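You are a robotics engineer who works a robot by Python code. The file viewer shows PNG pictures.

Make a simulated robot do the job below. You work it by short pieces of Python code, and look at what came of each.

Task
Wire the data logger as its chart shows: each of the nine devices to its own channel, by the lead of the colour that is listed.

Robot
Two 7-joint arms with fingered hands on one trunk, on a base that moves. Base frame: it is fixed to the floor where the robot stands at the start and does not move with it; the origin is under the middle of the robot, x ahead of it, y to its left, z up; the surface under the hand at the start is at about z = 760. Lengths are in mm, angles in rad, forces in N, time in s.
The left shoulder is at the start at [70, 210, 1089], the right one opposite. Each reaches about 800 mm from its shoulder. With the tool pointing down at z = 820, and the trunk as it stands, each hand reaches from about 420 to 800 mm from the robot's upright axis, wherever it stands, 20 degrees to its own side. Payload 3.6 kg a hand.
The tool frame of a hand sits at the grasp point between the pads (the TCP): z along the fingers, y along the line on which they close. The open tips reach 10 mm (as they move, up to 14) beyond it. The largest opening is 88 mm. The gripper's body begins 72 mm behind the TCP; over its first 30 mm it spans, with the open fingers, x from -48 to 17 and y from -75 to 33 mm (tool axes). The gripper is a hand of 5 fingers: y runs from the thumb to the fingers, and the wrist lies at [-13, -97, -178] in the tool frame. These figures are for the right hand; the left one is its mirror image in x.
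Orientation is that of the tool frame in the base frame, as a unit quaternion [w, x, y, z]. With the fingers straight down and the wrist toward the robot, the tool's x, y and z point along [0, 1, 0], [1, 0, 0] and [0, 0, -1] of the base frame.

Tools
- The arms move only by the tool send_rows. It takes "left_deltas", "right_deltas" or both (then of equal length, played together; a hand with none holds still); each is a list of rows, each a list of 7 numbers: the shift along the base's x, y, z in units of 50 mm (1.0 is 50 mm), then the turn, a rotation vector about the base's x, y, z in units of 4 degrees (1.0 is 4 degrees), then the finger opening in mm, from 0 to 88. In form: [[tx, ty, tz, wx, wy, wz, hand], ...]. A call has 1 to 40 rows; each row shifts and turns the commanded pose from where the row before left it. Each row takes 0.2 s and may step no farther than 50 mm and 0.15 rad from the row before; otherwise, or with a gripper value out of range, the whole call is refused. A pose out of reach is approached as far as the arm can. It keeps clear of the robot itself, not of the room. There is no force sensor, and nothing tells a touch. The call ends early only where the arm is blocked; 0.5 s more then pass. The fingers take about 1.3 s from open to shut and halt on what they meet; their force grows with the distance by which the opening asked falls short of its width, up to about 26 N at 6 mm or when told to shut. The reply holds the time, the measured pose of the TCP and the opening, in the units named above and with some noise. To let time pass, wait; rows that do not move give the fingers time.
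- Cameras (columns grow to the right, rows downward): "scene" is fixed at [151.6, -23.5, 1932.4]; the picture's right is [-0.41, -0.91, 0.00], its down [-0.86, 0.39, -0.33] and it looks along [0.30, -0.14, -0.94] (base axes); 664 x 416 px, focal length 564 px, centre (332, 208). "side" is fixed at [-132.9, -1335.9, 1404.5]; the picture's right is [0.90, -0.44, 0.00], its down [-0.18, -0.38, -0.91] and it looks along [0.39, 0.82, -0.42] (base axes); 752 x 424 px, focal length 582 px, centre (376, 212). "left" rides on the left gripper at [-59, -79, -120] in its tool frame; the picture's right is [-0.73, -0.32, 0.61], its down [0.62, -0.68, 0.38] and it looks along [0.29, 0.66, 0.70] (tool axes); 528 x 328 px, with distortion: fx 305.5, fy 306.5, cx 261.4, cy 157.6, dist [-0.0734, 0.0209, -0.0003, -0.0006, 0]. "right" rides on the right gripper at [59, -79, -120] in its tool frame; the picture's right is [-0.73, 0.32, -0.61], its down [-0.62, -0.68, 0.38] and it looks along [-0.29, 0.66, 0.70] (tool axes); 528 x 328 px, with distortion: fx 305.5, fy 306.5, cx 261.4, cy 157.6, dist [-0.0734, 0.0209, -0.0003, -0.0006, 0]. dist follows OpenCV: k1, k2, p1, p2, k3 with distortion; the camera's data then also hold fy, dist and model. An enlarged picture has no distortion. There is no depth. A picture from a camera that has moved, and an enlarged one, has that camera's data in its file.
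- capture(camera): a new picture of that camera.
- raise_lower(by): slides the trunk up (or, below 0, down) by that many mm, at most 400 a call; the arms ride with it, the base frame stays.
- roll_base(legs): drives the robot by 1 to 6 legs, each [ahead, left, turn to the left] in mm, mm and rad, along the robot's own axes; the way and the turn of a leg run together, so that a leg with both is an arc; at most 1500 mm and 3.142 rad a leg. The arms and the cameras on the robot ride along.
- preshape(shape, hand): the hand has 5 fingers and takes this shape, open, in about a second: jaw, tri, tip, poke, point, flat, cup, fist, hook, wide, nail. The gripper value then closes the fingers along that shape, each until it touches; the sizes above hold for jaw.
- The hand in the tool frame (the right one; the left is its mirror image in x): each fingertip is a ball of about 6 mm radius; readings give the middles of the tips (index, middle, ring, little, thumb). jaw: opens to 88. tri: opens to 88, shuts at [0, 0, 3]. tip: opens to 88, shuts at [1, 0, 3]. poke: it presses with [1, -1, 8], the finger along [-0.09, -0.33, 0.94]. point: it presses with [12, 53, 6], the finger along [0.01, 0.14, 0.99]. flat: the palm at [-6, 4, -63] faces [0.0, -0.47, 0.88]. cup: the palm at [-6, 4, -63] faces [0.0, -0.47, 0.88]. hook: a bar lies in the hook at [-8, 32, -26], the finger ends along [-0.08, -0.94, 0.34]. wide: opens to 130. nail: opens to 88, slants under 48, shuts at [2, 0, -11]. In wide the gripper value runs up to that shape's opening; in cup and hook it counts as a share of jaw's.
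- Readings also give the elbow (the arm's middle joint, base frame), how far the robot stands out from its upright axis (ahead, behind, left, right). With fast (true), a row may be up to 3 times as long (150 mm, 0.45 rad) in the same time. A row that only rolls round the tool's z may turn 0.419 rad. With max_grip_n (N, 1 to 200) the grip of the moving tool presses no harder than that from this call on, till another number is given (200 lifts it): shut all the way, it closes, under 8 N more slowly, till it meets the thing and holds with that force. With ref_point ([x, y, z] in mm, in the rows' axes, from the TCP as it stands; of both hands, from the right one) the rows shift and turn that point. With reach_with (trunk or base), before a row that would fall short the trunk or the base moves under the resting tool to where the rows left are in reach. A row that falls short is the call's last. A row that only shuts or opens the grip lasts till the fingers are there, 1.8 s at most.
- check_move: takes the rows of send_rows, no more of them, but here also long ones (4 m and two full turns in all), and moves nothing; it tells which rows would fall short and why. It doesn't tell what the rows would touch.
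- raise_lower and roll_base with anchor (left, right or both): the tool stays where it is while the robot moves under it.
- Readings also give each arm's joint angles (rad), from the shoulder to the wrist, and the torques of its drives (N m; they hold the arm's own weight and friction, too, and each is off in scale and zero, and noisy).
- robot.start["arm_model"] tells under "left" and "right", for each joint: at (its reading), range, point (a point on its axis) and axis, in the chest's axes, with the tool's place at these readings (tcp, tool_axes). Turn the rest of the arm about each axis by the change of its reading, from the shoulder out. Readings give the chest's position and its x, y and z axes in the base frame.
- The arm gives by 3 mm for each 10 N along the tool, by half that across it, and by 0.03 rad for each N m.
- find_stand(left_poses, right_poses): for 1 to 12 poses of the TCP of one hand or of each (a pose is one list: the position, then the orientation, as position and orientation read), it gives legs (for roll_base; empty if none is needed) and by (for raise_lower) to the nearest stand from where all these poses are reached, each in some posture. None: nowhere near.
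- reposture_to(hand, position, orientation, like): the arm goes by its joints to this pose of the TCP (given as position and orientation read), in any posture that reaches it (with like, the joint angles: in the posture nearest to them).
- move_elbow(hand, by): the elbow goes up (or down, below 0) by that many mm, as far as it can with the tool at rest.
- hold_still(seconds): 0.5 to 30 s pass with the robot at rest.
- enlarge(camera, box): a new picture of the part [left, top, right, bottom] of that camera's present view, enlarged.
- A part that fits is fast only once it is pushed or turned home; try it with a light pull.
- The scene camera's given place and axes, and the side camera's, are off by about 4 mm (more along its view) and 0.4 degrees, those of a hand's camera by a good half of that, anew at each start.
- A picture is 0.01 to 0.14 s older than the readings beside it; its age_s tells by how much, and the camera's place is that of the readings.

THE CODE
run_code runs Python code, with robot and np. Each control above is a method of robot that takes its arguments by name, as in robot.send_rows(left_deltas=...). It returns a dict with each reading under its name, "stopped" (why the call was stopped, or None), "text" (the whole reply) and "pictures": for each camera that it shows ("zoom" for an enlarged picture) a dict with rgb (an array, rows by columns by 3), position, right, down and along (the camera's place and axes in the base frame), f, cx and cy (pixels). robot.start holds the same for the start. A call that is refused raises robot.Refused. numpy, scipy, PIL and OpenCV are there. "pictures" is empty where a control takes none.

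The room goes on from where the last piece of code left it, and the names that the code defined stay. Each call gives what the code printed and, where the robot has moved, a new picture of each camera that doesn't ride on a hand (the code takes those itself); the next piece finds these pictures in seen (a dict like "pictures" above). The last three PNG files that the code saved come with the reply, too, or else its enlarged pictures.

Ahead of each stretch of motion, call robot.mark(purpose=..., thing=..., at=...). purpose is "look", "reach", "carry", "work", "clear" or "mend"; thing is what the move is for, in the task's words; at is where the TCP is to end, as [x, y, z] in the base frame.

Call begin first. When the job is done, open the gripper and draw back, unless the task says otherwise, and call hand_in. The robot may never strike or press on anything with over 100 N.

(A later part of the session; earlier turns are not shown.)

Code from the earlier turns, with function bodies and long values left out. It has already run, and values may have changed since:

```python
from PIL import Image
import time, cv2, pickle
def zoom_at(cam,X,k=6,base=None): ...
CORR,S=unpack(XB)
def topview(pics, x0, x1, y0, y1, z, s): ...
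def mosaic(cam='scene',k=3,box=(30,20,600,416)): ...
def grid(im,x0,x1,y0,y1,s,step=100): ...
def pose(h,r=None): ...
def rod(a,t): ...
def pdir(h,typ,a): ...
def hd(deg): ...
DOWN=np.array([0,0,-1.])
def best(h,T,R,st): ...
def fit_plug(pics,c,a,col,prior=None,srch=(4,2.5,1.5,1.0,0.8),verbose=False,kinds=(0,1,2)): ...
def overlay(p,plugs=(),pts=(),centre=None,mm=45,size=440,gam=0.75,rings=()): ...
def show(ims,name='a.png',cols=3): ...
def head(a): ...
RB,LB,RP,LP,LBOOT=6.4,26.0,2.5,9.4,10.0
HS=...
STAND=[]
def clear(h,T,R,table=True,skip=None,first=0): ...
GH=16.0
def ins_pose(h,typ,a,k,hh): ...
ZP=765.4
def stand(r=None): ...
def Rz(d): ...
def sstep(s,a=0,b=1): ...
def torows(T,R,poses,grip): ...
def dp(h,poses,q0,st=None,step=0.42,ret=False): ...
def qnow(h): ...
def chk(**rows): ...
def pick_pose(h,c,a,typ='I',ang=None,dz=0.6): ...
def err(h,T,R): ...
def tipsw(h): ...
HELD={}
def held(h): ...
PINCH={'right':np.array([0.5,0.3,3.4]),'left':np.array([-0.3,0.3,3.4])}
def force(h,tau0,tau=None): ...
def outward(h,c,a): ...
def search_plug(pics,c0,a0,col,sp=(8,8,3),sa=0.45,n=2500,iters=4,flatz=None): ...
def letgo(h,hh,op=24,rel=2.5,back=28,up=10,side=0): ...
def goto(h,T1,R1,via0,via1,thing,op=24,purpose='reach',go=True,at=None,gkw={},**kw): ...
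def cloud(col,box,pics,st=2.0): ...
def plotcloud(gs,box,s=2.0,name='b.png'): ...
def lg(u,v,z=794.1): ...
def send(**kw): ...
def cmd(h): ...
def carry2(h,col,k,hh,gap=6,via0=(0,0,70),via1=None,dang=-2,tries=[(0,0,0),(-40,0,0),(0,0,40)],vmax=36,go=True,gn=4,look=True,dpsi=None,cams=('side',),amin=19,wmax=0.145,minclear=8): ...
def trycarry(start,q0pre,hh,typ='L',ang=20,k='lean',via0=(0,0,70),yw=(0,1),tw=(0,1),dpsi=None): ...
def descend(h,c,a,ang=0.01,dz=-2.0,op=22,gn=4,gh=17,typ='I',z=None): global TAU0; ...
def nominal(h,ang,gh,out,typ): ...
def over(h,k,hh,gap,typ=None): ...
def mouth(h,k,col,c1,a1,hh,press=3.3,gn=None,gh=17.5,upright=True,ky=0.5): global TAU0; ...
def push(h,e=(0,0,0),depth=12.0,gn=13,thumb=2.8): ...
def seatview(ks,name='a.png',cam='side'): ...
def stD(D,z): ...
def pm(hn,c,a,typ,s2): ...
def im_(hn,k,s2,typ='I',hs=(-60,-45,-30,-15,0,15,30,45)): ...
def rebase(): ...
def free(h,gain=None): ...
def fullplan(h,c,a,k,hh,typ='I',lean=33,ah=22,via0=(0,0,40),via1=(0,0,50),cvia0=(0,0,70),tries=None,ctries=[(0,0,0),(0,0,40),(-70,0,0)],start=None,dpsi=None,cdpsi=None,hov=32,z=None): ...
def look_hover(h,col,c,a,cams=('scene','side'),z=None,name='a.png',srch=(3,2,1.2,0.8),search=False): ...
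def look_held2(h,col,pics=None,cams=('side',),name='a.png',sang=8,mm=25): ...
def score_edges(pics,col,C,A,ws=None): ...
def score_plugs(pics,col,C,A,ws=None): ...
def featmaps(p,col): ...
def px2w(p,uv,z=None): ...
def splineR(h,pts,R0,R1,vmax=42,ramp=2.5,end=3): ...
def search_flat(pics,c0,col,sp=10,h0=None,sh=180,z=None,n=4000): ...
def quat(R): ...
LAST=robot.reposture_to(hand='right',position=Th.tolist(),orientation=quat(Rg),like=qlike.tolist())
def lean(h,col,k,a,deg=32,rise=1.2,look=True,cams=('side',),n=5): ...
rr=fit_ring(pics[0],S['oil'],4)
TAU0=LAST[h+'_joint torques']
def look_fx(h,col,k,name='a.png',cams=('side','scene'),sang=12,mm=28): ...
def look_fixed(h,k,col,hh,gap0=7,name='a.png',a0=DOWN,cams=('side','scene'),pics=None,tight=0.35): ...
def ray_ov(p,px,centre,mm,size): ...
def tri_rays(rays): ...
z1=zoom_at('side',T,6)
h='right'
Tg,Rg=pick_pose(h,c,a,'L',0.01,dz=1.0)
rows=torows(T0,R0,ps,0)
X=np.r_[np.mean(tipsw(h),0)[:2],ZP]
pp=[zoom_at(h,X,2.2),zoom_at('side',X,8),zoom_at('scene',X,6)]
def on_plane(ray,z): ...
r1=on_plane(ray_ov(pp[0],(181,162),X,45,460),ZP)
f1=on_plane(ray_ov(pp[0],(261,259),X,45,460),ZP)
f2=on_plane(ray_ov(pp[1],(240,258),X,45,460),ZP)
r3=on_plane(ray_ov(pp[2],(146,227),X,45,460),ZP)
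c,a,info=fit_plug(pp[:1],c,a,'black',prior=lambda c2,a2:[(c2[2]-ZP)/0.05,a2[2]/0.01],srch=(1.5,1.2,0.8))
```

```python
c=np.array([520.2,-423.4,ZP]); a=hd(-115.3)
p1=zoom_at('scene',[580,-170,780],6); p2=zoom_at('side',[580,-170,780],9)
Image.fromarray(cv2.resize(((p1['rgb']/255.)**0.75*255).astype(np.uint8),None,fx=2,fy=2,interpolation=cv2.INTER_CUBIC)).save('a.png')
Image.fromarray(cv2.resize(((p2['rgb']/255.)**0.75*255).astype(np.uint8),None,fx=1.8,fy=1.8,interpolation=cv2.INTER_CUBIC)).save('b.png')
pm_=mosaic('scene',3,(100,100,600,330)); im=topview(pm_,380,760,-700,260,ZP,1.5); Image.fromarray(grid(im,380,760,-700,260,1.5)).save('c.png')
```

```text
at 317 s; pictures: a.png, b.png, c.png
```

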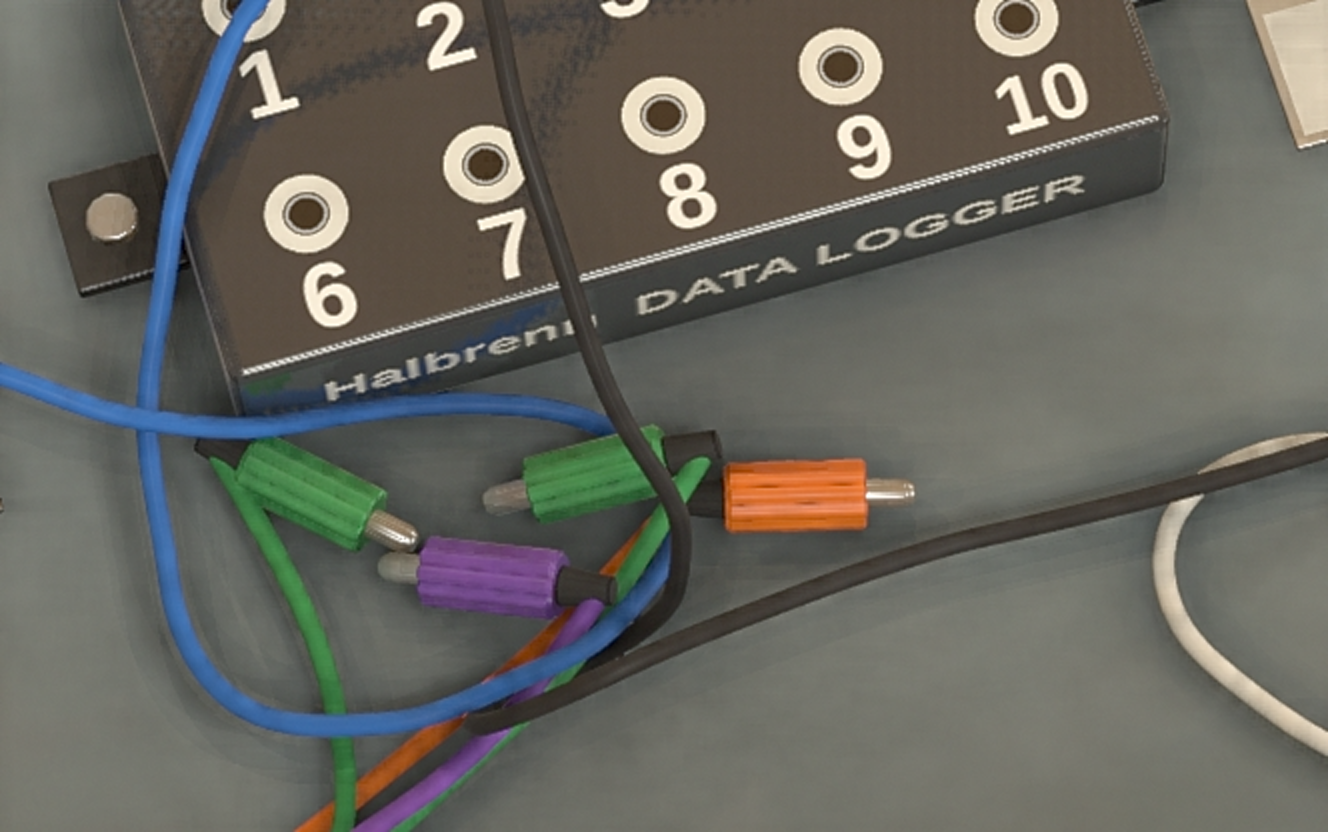

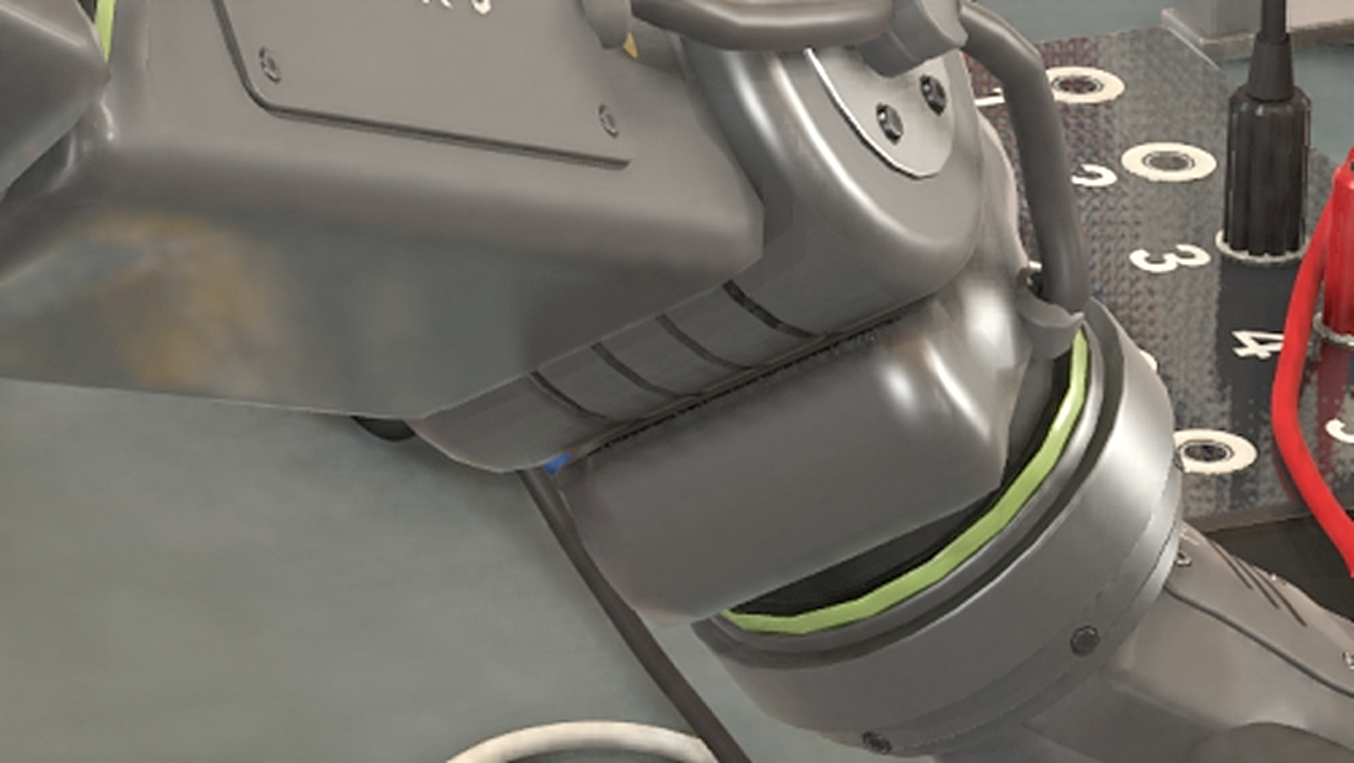

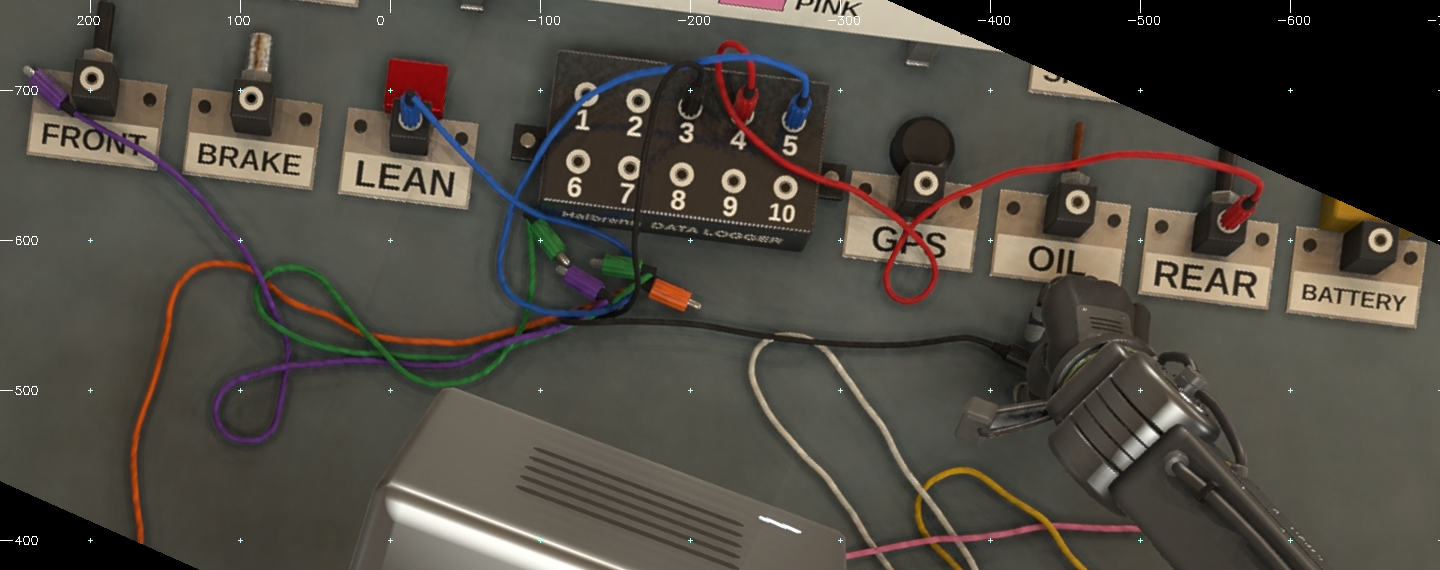

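```python
CB=(c.copy(),a.copy())
co,ao=search_flat([p1],np.array([558,-188]),'orange',sp=3,h0=-115,sh=15)
h='right'; st=stand()
for ang in (0.01,24,31): 
    Tg,Rg=pick_pose(h,co,ao,'L',ang); print(ang,round(best(h,Tg,Rg,st),2),clear(h,Tg,Rg,table=False))
for a_ in (15,24):
    print(a_,[(hh,round(best(h,*ins_pose(h,'L',a_,'gps',hh),st),2),clear(h,*ins_pose(h,'L',a_,'gps',hh))) for hh in (-10,0,10,20,30)])
r=fullplan(h,co,ao,'gps',8,'L',lean=25,ah=17,via0=(0,0,60),via1=(0,0,45))
```

```text
orange [ 563.71 -186.86  766.49] -109.8 [32]
0.01 0.22 (1.9, 'logger', 4)
24 0.09 (-1.9, 'logger', 4)
31 0.05 (-2.6, 'logger', 4)
15 [(-10, np.float64(0.44), (7.6, 'table', 24)), (0, np.float64(0.56), (7.6, 'table', 24)), (10, np.float64(0.7), (7.6, 'table', 24)), (20, np.float64(0.85), (7.6, 'table', 24)), (30, np.float64(0.97), (7.6, 'table', 24))]
24 [(-10, np.float64(0.41), (9.2, 'dev', 7)), (0, np.float64(0.54), (9.2, 'dev', 7)), (10, np.float64(0.67), (9.2, 'dev', 7)), (20, np.float64(0.63), (9.2, 'dev', 7)), (30, np.float64(0.76), (9.2, 'dev', 7))]
right rows 10 dp (0.19, 2.41) clear (25.5, 'logger', 1, 7) (0, 0, 0) (0.3, 1)
pick q [   1.38    0.35   -2.33    1.82    0.45   -1.21    2.3   451.74 -375.05 1149.73    0.2 ] lean q [   1.46   -0.01   -2.47    1.6     0.93   -1.36    2.09  479.6  -270.61 1167.77    0.06]
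right rows 18 dp (0.16, 5.09) clear (14.2, 'logger', 2, 0) (0, 0, 0) (0.15, 1)
end clear (9.1, 'dev', 7) 20 every row is in reach
at 317 s; pictures: scene, side
```

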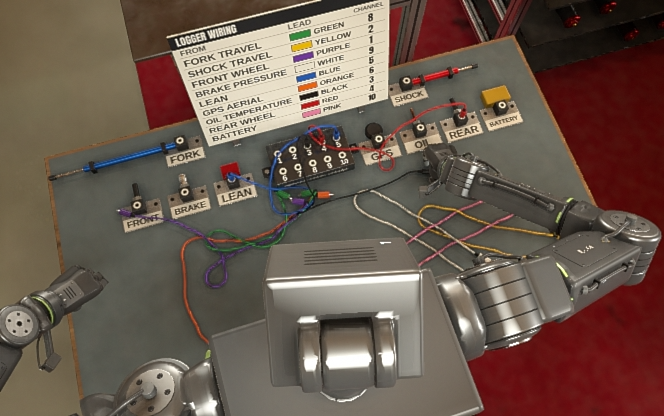

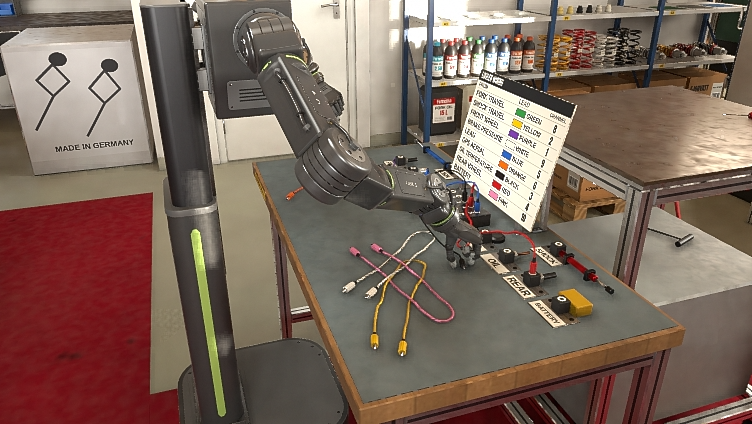

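```python
ps_=zoom_at('scene',S['gps']+[-15,0,10],6)
g=cloud('red',(540,680,-470,-240,760,860),[[z1],[ps_]],st=1.5)
plotcloud([g],(520,700,-480,-220),s=3.0)
for y0 in range(-440,-250,15):
    m=g[(g[:,1]>y0)&(g[:,1]<=y0+15)]
    if len(m): print(y0,'x',m[:,0].min(),m[:,0].max(),'z',m[:,2].min(),m[:,2].max())
for dx,dy,psi in ((-8,-20,-100),(-10,-30,-95),(-12,-40,-90),(-12,-60,-90)):
    Tg,Rg=pick_pose(h,co+[dx,dy,0],hd(psi),'L',25); print(dx,dy,psi,round(best(h,Tg,Rg,st),2),clear(h,Tg,Rg,table=False))
print(HS[:8])
```

```text
-440 x 624.0 630.0 z 814.0 824.5
-425 x 624.0 630.0 z 809.5 818.5
-410 x 622.5 630.0 z 805.0 815.5
-395 x 618.0 627.0 z 797.5 808.0
-380 x 615.0 622.5 z 791.5 802.0
-365 x 556.5 618.0 z 760.0 794.5
-350 x 556.5 615.0 z 760.0 859.0
-335 x 565.5 628.5 z 760.0 856.0
-320 x 592.5 640.5 z 760.0 833.5
-305 x 603.0 640.5 z 760.0 830.5
-290 x 613.5 649.5 z 760.0 824.5
-275 x 624.0 657.0 z 760.0 814.0
-260 x 634.5 666.0 z 760.0 805.0
-8 -20 -100 0.17 (6.3, 'logger', 4)
-10 -30 -95 0.23 (8.9, 'logger', 4)
-12 -40 -90 0.27 (11.7, 'logger', 4)
-12 -60 -90 0.29 (9.2, 'logger', 4)
[[  1.   12.5   3.    6.2]
 [  2.   17.   -3.    6.5]
 [  3.   22.  -10.    7. ]
 [  5.   28.  -19.    7. ]
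 [  6.   33.  -28.    7.5]
 [  8.   29.  -45.    8. ]
 [ 10.   24.  -65.   11. ]
 [  0.  -13.    3.    6.5]]
at 317 s; pictures: b.png
```

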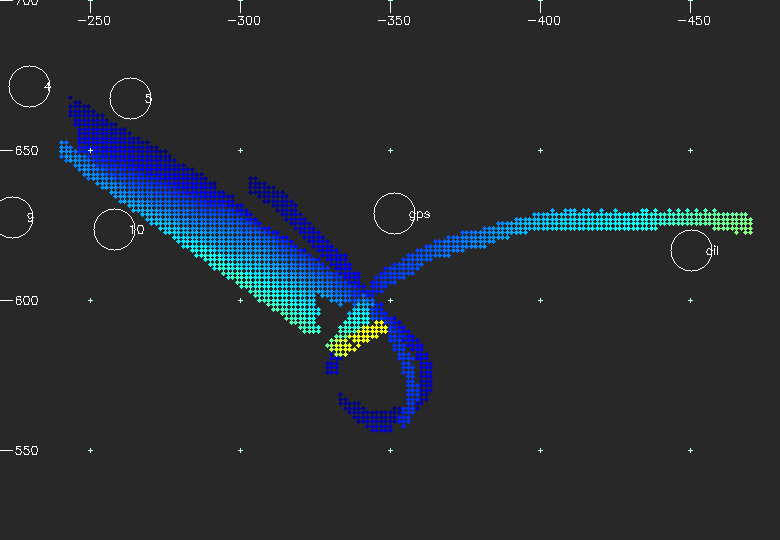

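```python
Tg,Rg=pick_pose(h,co,ao,'L',0.01); Th=Tg+[0,0,32]
ok=goto(h,Th,Rg,(0,0,75),(0,0,45),'orange plug (for GPS AERIAL)',op=22,at=Tg,T0R0=cmd(h),wmax=0.145,minclear=0)
if ok:
    free(h); ch,ah,cw,aw=look_hover(h,'orange',co,ao,cams=('side',))
```

```text
right rows 10 dp (0.19, 2.44) clear (25.6, 'logger', 1, 7) (0, 0, 0) (0.3, 1)
every row is in reach
right t=319.8 pos err [1.03 1.51 0.51] rot err deg [-0.15  0.02  0.52] open 22.3 q [ 1.1   0.56 -1.88  1.92  0.33 -1.4   1.92] m=0.01 chest z 1226.6
reading - commanded [0.39 0.79 1.32] [ 0.02 -0.02  0.22]
hand [ 563.19 -187.54  766.49] -111.7 [16] moved [-0.52 -0.68 -0.  ]
fixed [ 562.63 -187.9   766.52] -110.8 [33]
at 320 s; pictures: scene, side, a.png
```

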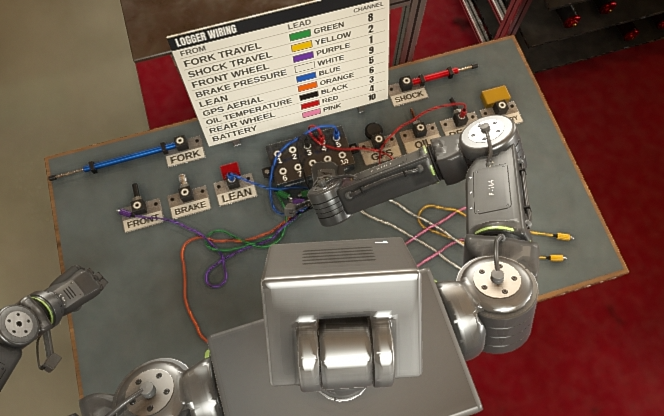

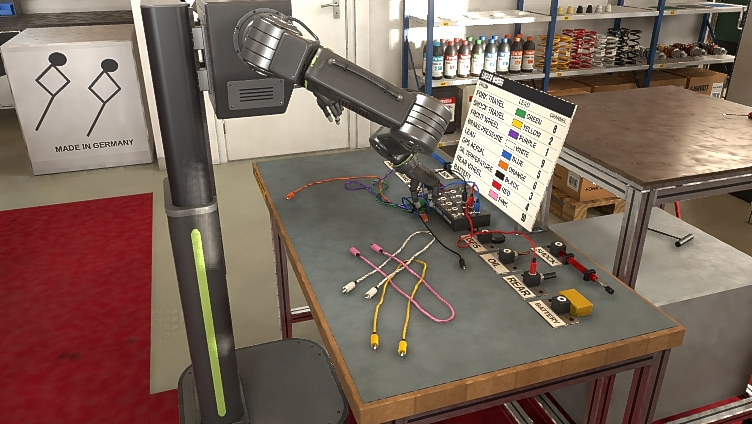

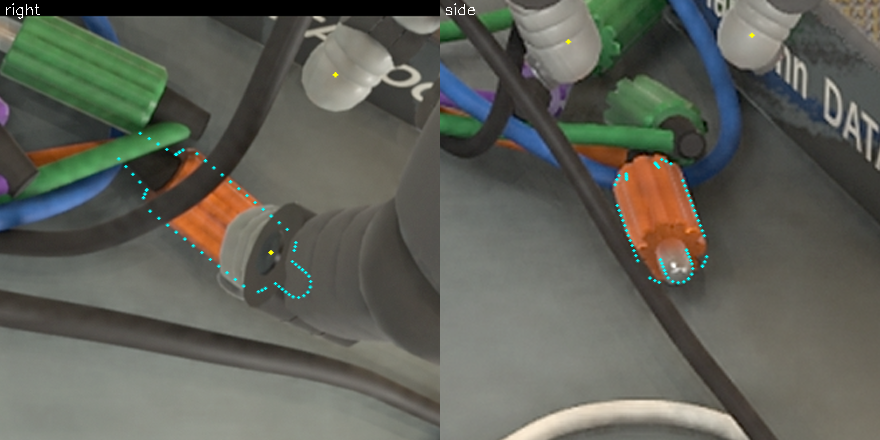

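```python
co=np.array([563.2,-187.4,ZP]); ao=hd(-111)
# pre-plan the pull-and-lean and the carry before gripping
Tg,Rg=pick_pose(h,co,ao,'L',0.01,dz=-2.0); Tg=Tg-hd(head(ao))*(17.5-GH)
def draglean(h,T0,R0,a,shift,dpsi,deg,n=7,rise=1.2,lift=1.5,lw=(0.25,1)):
    m=T0+R0@PINCH[h]; ax=np.cross(hd(head(a)),[0,0,1]); ps=[]
    for i in range(1,n+1):
        u=i/n; s=sstep(u)*0.5+0.5*u; sl=np.clip((u-lw[0])/(lw[1]-lw[0]),0,1); sl=sstep(sl)*0.5+0.5*sl; sd_=sstep(min(1,u/0.8))*0.6+0.4*min(1,u/0.8)
        Rr=Rz(np.radians(dpsi)*sd_)@rod(ax,np.radians(deg)*sl); ps.append((m+np.r_[np.array(shift)*sd_,rise*min(1,u*2.5)+lift*np.sin(np.pi*min(1,u/0.8))]+Rr@(T0-m),Rr@R0))
    return ps
lp=draglean(h,Tg,Rg,ao,(-11,-40),19,26,n=7)
print([clear(h,*p,table=False)[0] for p in lp])
al=[(Tg+[0,0,15],Rg),(Tg,Rg)]+lp; print(chk(right_deltas=torows(*cmd(h),al,10))); print(dp(h,al,qnow(h)))
```

```text
[2.1, 3.4, 4.1, 4.3, 4.3, 4.1, 3.7]
every row is in reach
(0.04, 4.26)
at 320 s; pictures: scene, side
```

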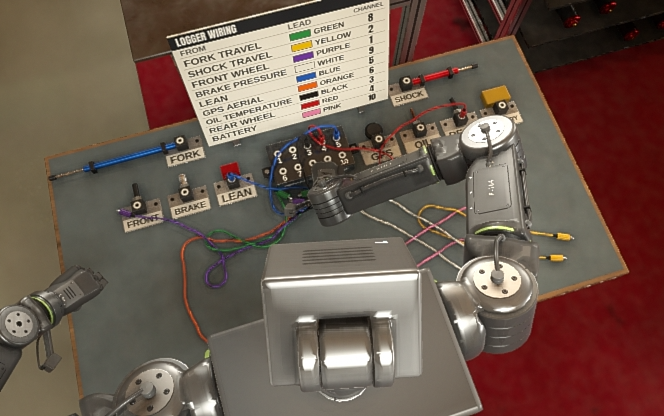

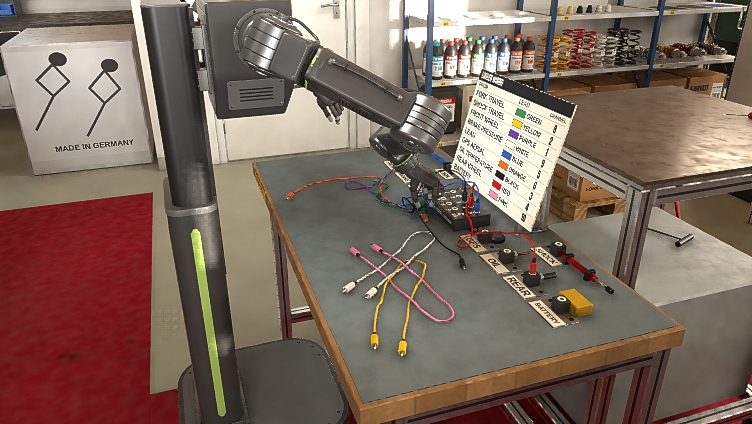

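```python
def draglean(h,T0,R0,a,shift,dpsi,deg,n=7,rise=1.2,lift=1.5,lw=(0.25,1)):
    m=T0+R0@PINCH[h]; ax=np.cross(hd(head(a)),[0,0,1]); ps=[]
    for i in range(1,n+1):
        u=i/n; sl=np.clip((u-lw[0])/(lw[1]-lw[0]),0,1); sl=sstep(sl)*0.5+0.5*sl; sd_=sstep(min(1,u/0.8))*0.6+0.4*min(1,u/0.8)
        Rr=Rz(dpsi*sd_)@rod(ax,np.radians(deg)*sl); ps.append((m+np.r_[np.array(shift)*sd_,rise*min(1,u*2.5)+lift*np.sin(np.pi*min(1,u/0.8))]+Rr@(T0-m),Rr@R0))
    return ps
def lean2(h,col,k,a,shift,dpsi,deg,n=7,look=True,cams=('side',),**kw):
    T0,R0=cmd(h); lp=draglean(h,T0,R0,a,shift,dpsi,deg,n=n,**kw); rows=torows(T0,R0,lp,0); s=chk(**{h+'_deltas':rows}); assert s.endswith('every row is in reach'),s
    typ='I' if np.sign(HELD[h][1][0])==np.sign(pdir(h,'I',10)[0][0]) else 'L'; f=np.array(LAST[h+'_fingertips']); gh=LB/2+(HELD[h][0]-(f[0]+f[4])/2)@HELD[h][1]
    robot.mark(purpose='carry',thing='%s plug to %s'%(col,('channel '+k) if k.isdigit() else k.upper()),at=(S[k]+[0,0,18]).round(0).tolist())
    send(**{h+'_deltas':rows}); err(h,*lp[-1]); print('F',force(h,TAU0),LAST[h+'_fingertips'][0],LAST[h+'_fingertips'][4]); nominal(h,deg-7,gh,0.5,typ)
    if look: return look_held2(h,col,cams=cams)
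lp=draglean(h,Tg,Rg,ao,(-11,-42),19,27,n=7); print([clear(h,*p,table=False)[0] for p in lp])
al=[(Tg+[0,0,15],Rg),(Tg,Rg)]+lp; s=chk(right_deltas=torows(*cmd(h),al,10)); print(s)
if s.endswith('every row is in reach'):
    descend(h,co,ao,op=20,gh=17.5,typ='L')
    f=np.array(LAST[h+'_fingertips']); sep=np.linalg.norm(f[0]-f[4]); print('sep',sep)
    if 21.5<sep<26: r=lean2(h,'orange','gps',ao,(-11,-42),19,27)
    else: look_held2(h,'orange')
```

```text
[2.0, 3.3, 4.5, 6.0, 7.7, 8.6, 8.8]
every row is in reach
right t=321.8 pos err [ 2.25 -0.54  2.91] rot err deg [ 0.05 -0.67 -0.03] open 3.7 q [ 1.04  0.52 -1.9   1.81  0.27 -1.35  1.97] m=0.06 chest z 1227.2
F [ -1.91   1.8  -11.82] [0.3, 12.4, 4.8] [1.0, -10.8, 3.2]
sep 23.265639900935458
right t=324.0 pos err [0.65 3.19 2.46] rot err deg [ 0.27 -0.38  0.09] open 4.8 q [ 1.37  0.26 -2.4   1.79  0.48 -1.4   1.86] m=0.01 chest z 1230.7
F [  1.55  -6.3  -11.11] [1.3, 9.4, 4.6] [1.0, -10.8, 3.2]
in hand: outward -0.8, pinch above front 17.3, angle 19.7, tips apart 20.3, reading error [-0.06  0.09  0.06]
[26.8  8.9 16.5  0.   0.9] [20] pitch 7.0
at 325 s; pictures: scene, side, a.png
```

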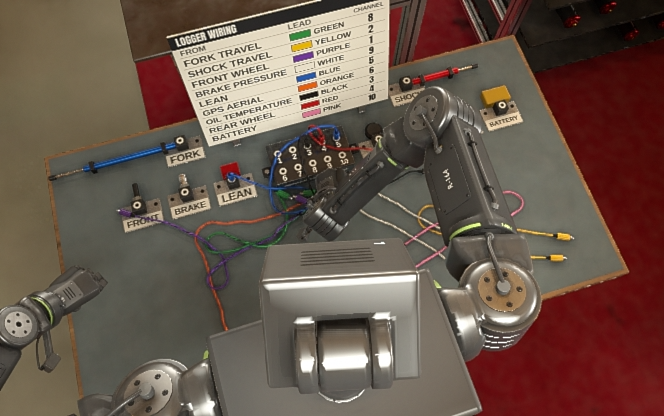

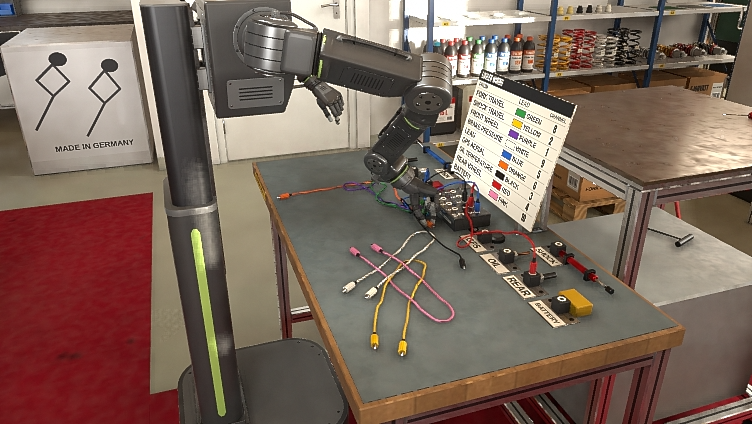

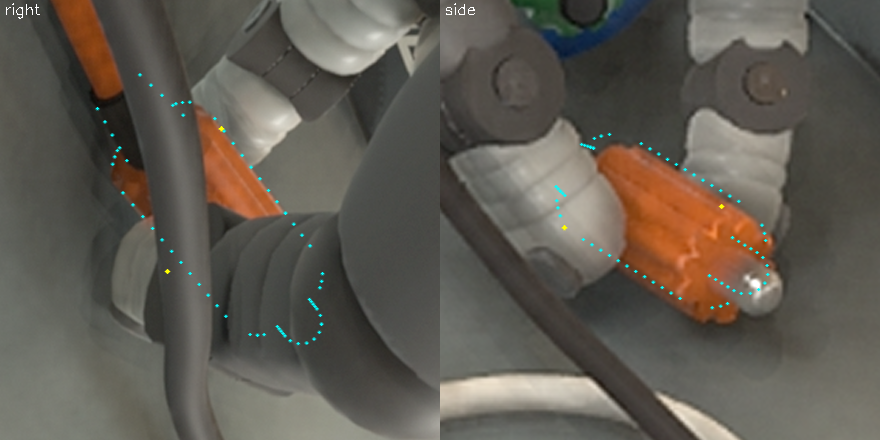

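```python
c0,a0=held(h); pp=[zoom_at(h,c0,3),zoom_at('side',c0,10)]
print(robot.capture(camera='side')['right_fingertips'] if False else LAST['right_fingertips'], np.round(tipsw(h),1), cmd(h)[0], pose(h)[0])
c1,a1=search_plug(pp,c0-[0,0,1.5],a0,'orange',sp=(2,2,1.5),sa=0.15)
c1,a1,info=fit_plug(pp,c1,a1,'orange',srch=(1.5,1.2,0.8)); print(c1,a1,head(a1),info); outward(h,c1,a1)
show([overlay(p,[(c1,a1)],pts=tipsw(h),mm=28,size=560) for p in pp])
```

```text
[[1.3, 9.4, 4.6], [-7.5, -3.6, -45.9], [-20.9, -5.1, -52.2], [-30.6, -5.8, -56.3], [1.0, -10.8, 3.2]] [[ 563.6 -222.1  766.8]
 [ 543.4 -221.1  768. ]] [ 553.55 -224.09  768.94] [ 554.2 -220.9  771.4]
[ 556.59 -222.28  764.92] [-0.04 -1.    0.06] -92.10227622916469 [14, 35]
plug outward of tips 2.5, pinch above front 13.4, tips apart 20.3
at 328 s; pictures: a.png
```

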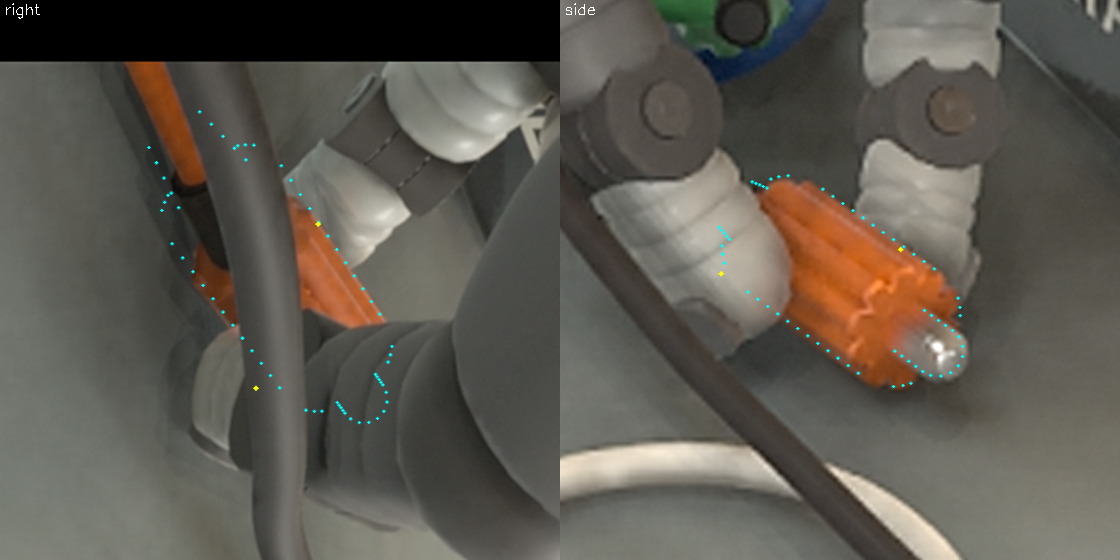

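```python
rr=robot.capture(camera='right'); print([k for k in rr.keys()][:8]); print(rr.get('right_fingertips'),rr.get('right_position'),rr.get('right_gripper_width'),rr['time'])
for z in (765.5,766.5,768):
    b=on_plane(ray_ov(pp[0],(188,186),c1,28,560),z); f=on_plane(ray_ov(pp[1],(900-560,327),c1,28,560),z); t=on_plane(ray_ov(pp[1],(951-560,361),c1,28,560),z)
    print(z,b,f,t,head(f-b),np.linalg.norm(f-b))
```

```text
['stopped', 'text', 'taken', 'pictures']
Traceback (most recent call last):
  File "code226", line 1, in <module>
    rr=robot.capture(camera='right'); print([k for k in rr.keys()][:8]); print(rr.get('right_fingertips'),rr.get('right_position'),rr.get('right_gripper_width'),rr['time'])
                                                                                                                                                                 ~~^^^^^^^^
KeyError: 'time'
at 328 s; pictures: none, as the robot has not moved
```

```python
for z in (765.5,766.5,768):
    b=on_plane(ray_ov(pp[0],(188,186),c1,28,560),z); f=on_plane(ray_ov(pp[1],(900-560,327),c1,28,560),z); t=on_plane(ray_ov(pp[1],(951-560,361),c1,28,560),z)
    print(z,b,f,t,head(f-b),np.linalg.norm(f-b))
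print(pp[0].keys())
Tcam=pp[0]['position']; T,R=pose(h); print(Tcam-(T+R@np.array([59,-79,-120])))
```

```text
765.5 [ 553.16 -203.44  765.5 ] [ 555.87 -235.05  765.5 ] [ 556.47 -243.8   765.5 ] -85.09004131225319 31.725224830697623
766.5 [ 552.25 -202.36  766.5 ] [ 554.8  -236.77  766.5 ] [ 555.4  -245.51  766.5 ] -85.7703018426062 34.509045323238944
768 [ 550.89 -200.73  768.  ] [ 553.18 -239.36  768.  ] [ 553.78 -248.07  768.  ] -86.60696843387908 38.69225529461724
dict_keys(['position', 'right', 'down', 'along', 'f', 'cx', 'cy', 'age_s', 'rgb', 'cam', 'given', 'tcp', ('F', 'orange')])
[ 0.24  0.19 -0.03]
at 328 s; pictures: none, as the robot has not moved
```

```python
T,R=pose(h); HELD[h]=(R.T@(np.array([554.2,-224.6,766.9])-T),R.T@hd(-89)); print(HELD[h])
ps=carry2(h,'orange','gps',3,gap=7,via0=(-10,-40,75),via1=(-30,-95,40),dang=-3,amin=17,gn=4,look=False,minclear=4,vmax=38)
if ps is not None:
    print(np.array([p[0] for p in ps]).round(0)[::2]); c1,a1=look_fx(h,'orange','gps')
```

```text
(array([-1.28,  0.09,  5.68]), array([-0.89,  0.05,  0.45]))
right rows 20 dp (0.27, 4.31) clear (20.2, 'logger', 3, 0) (0, 0, 0) (0.15, 1)
every row is in reach end clear (9.2, 'dev', 7)
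right t=332.2 pos err [-0.53 -1.91 -0.54] rot err deg [-0.04  0.12 -0.21] open 3.9 q [ 0.04  0.51 -0.63  1.7  -0.82 -1.11  2.9 ] m=0.10 chest z 1227.5
reading - commanded [-0.53 -1.91 -0.54] [-0.04  0.12 -0.21]
[1.3, 9.4, 4.6] [-0.5, -12.0, 2.8]
[[ 553. -229.  778.]
 [ 553. -264.  813.]
 [ 557. -293.  829.]
 [ 562. -316.  838.]
 [ 568. -336.  843.]
 [ 574. -355.  846.]
 [ 581. -371.  848.]
 [ 590. -383.  847.]
 [ 602. -389.  842.]
 [ 621. -361.  824.]]
plug outward of tips 1.7, pinch above front 17.1, tips apart 21.6
search [-3.2  6.5 16.3  1.7  1.2] [26, 32, 29] tip - socket [-11.62  -2.89   7.14] tilt 26.9 [-0.44 -0.09 -0.89] skew 5.5
at 332 s; pictures: scene, side, a.png
```

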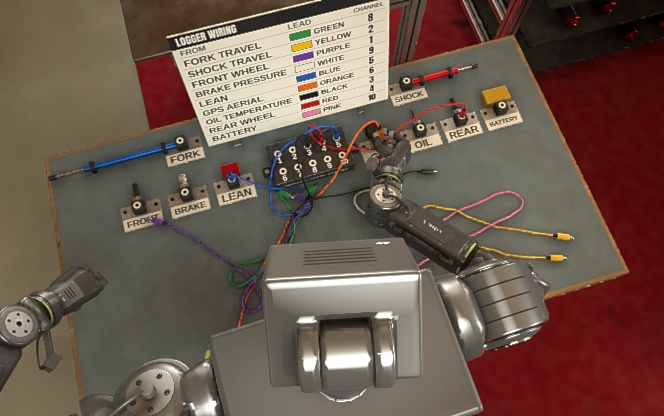

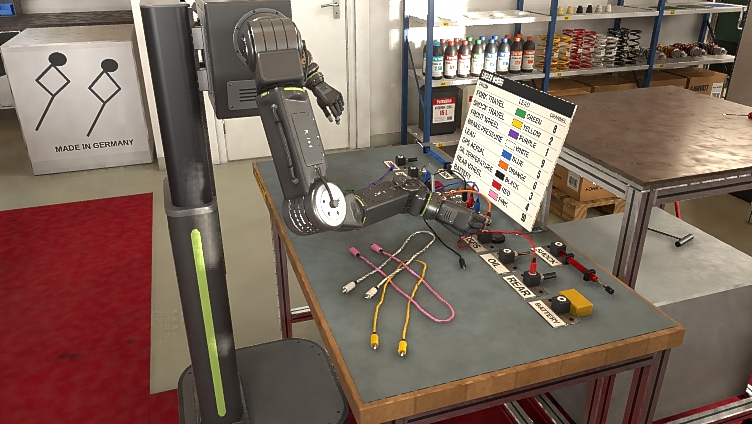

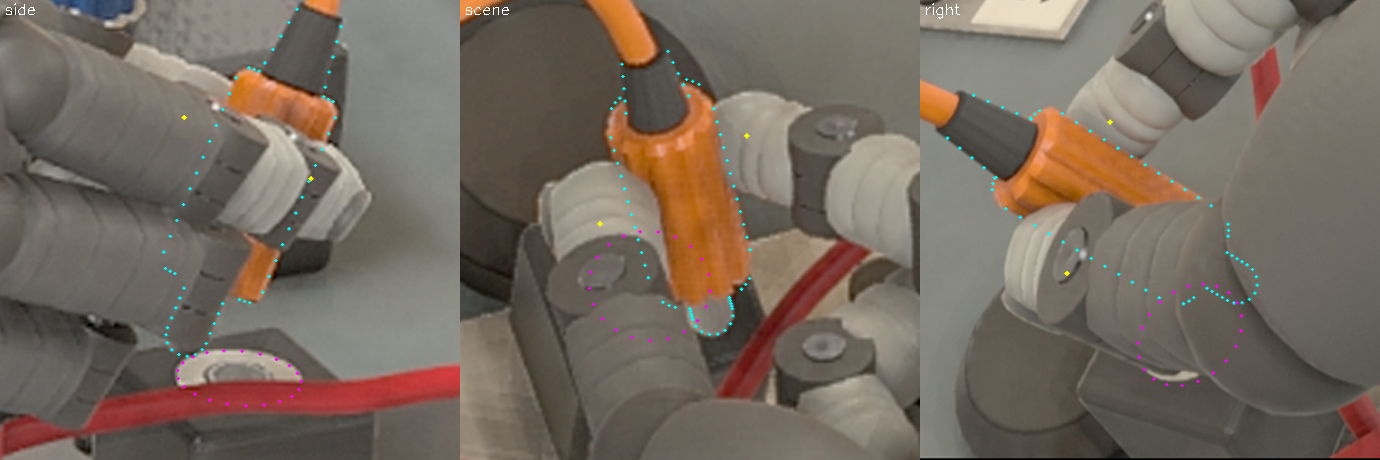

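```python
def mouth2(h,k,col,c1,a1,hh,press=2.8,gh=17.5,ky=0.7,endp=1.8,gn=None,over_=1.0):
    global TAU0
    T0,R0=pose(h); TAU0=LAST[h+'_joint torques']; ctr=c1+a1*(LB/2+LP-2.5); e=S[k]+[0,0,2.5]-ctr; d=hd(hh); y=np.cross([0,0,1],d)
    n=np.linalg.norm(e[:2]); ds=([np.r_[e[:2]*0.55,min(0,(e[2]+2)*0.3)]] if n>5 else [])+[np.r_[e[:2]*0.92,min(0,(e[2]+2)*0.75)],np.r_[e[:2],min(e[2]+0.3,-0.5)],np.r_[e[:2],e[2]-press*0.85]]
    L=gh+LP-2.5; u=(d*(a1@d)*over_+y*(a1@y)*ky)*L; nu=np.linalg.norm(u); z0=L*abs(a1[2]); full=L*np.hypot(a1[0],a1[1])
    ss=[0.12,0.38,0.68,0.92,1,1] if nu>7 else [0.2,0.6,1,1] if nu>3.5 else [0.4,1,1]; ex=[0]*(len(ss)-2)+[0.35*endp,endp]
    for s,x in zip(ss,ex): ds.append(np.r_[e[:2],e[2]-press-x+np.sqrt(L*L-(full*(1-s))**2)-z0]+u*s)
    robot.mark(purpose='work',thing='%s plug into socket %s'%(col,k),at=(S[k]+[0,0,18]).round(0).tolist())
    send(**{h+'_deltas':torows(T0,R0,[(T0+x,R0) for x in ds],0)},**({'max_grip_n':gn} if gn else {})); print('moved',ds[-1],'F',force(h,TAU0),LAST[h+'_fingertips'][0],LAST[h+'_fingertips'][4])
mouth2(h,'gps','orange',c1,a1,3,press=3.2,gh=17.1)
c2,a2=look_fixed(h,'gps','orange',3,gap0=5)
```

```text
moved [-0.19  1.07 -9.26] F [-4.81  3.05 -2.48] [1.3, 9.4, 4.6] [0.3, -11.0, 2.7]
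[16, 24] gap 4.9 tip off (d,left) -0.2 -0.4 lean (d,left) deg [1.2 5.3]
plug outward of tips 1.0, pinch above front 17.8, tips apart 20.5
at 335 s; pictures: scene, side, a.png
```

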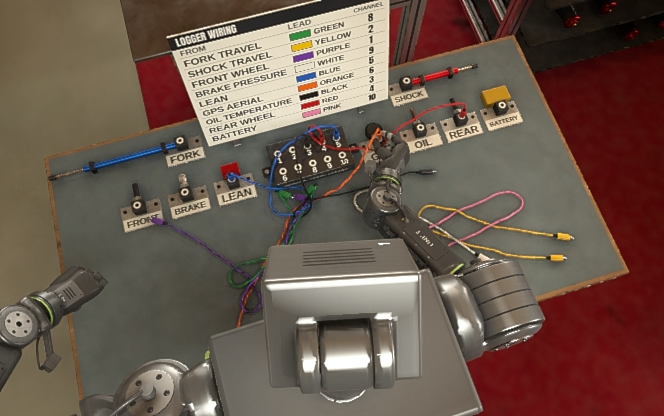

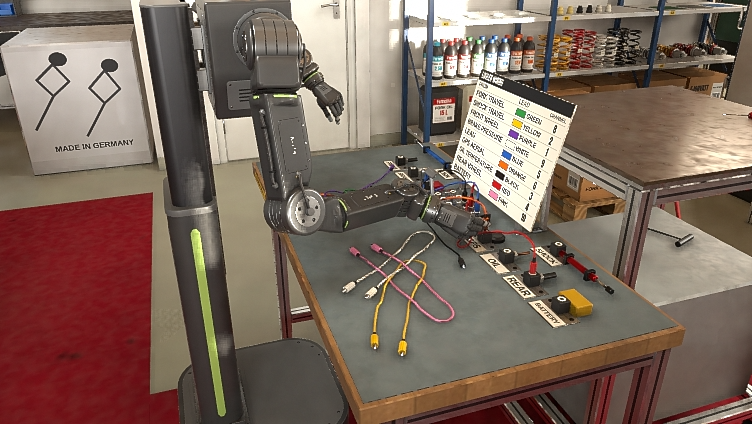

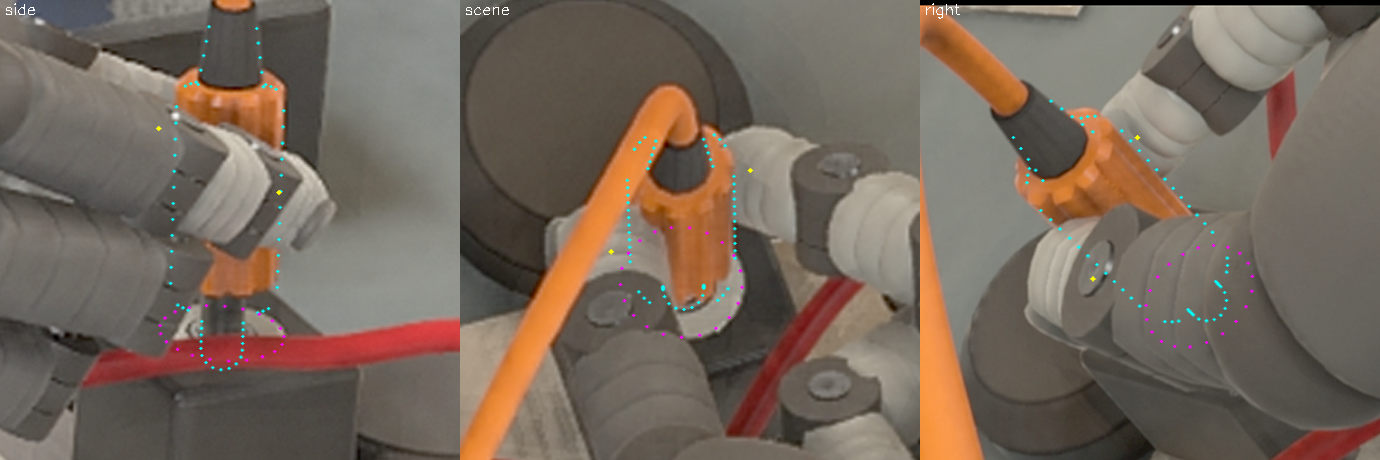

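```python
d=hd(3); push(h,-d*0.5,13.0,gn=13,thumb=1.2); seatview(['gps'])
X=S['gps']+[0,0,14]; pp=[zoom_at('side',X,8),zoom_at('scene',X,6),zoom_at(h,X,3)]
show([overlay(p,[(S['gps']+[0,0,13],DOWN)],pts=tipsw(h),centre=X,mm=28,rings=[S['gps']],size=460,gam=0.6) for p in pp])
```

```text
F [-8.7   7.38 -8.96] [1.3, 9.4, 4.6] [1.3, -9.7, 1.9] reading - commanded [-0.14 -1.27  2.66]
at 336 s; pictures: scene, side, a.png
```

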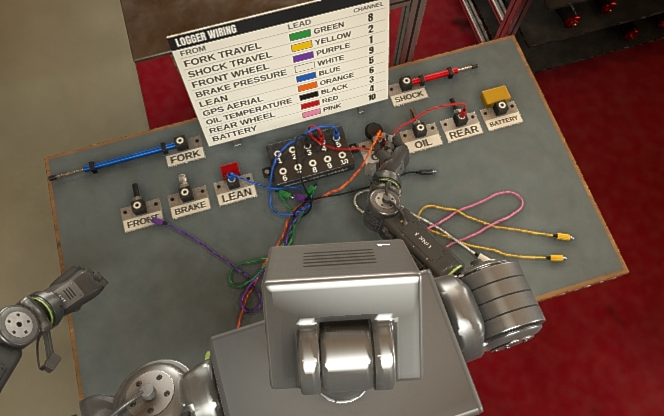

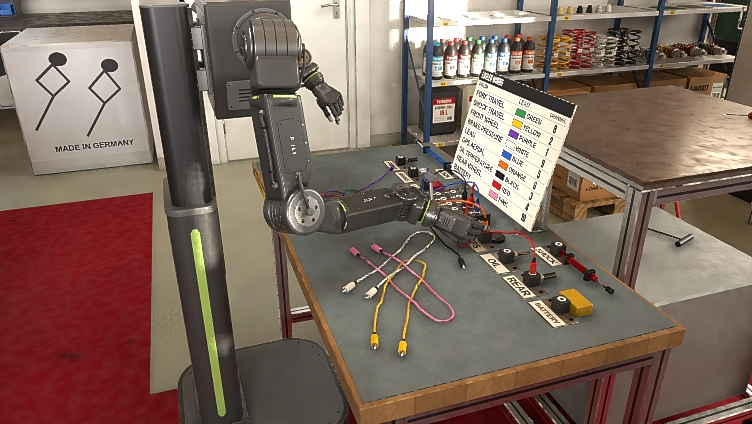

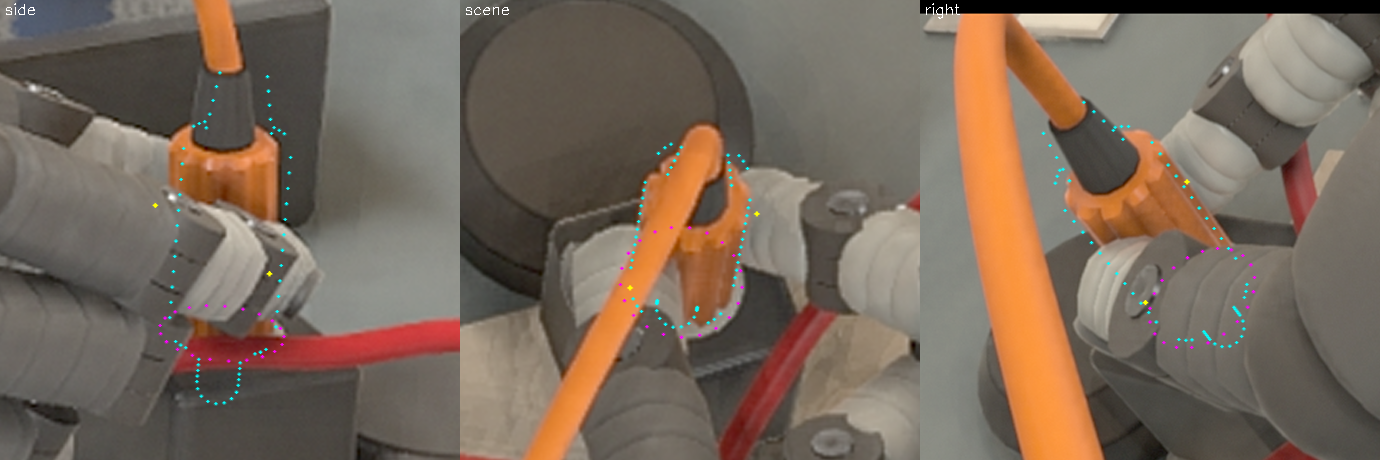

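```python
letgo(h,3,op=21,rel=4,back=30,up=14); free(h); STAND.append('gps'); seatview(['gps','3','4','5','rear'])
pm_=mosaic('scene',3,(60,100,620,400)); im=topview(pm_,250,760,-700,300,ZP,1.4); Image.fromarray(grid(im,250,760,-700,300,1.4)).save('c.png')
p2=zoom_at('side',[420,20,770],4); Image.fromarray(cv2.resize(((p2['rgb']/255.)**0.75*255).astype(np.uint8),None,fx=1.8,fy=1.8,interpolation=cv2.INTER_CUBIC)).save('b.png')
```

```text
reading - commanded [-1.19  0.9  -4.24] [-0.16  0.09  0.03]
at 338 s; pictures: scene, side, a.png, c.png, b.png
```

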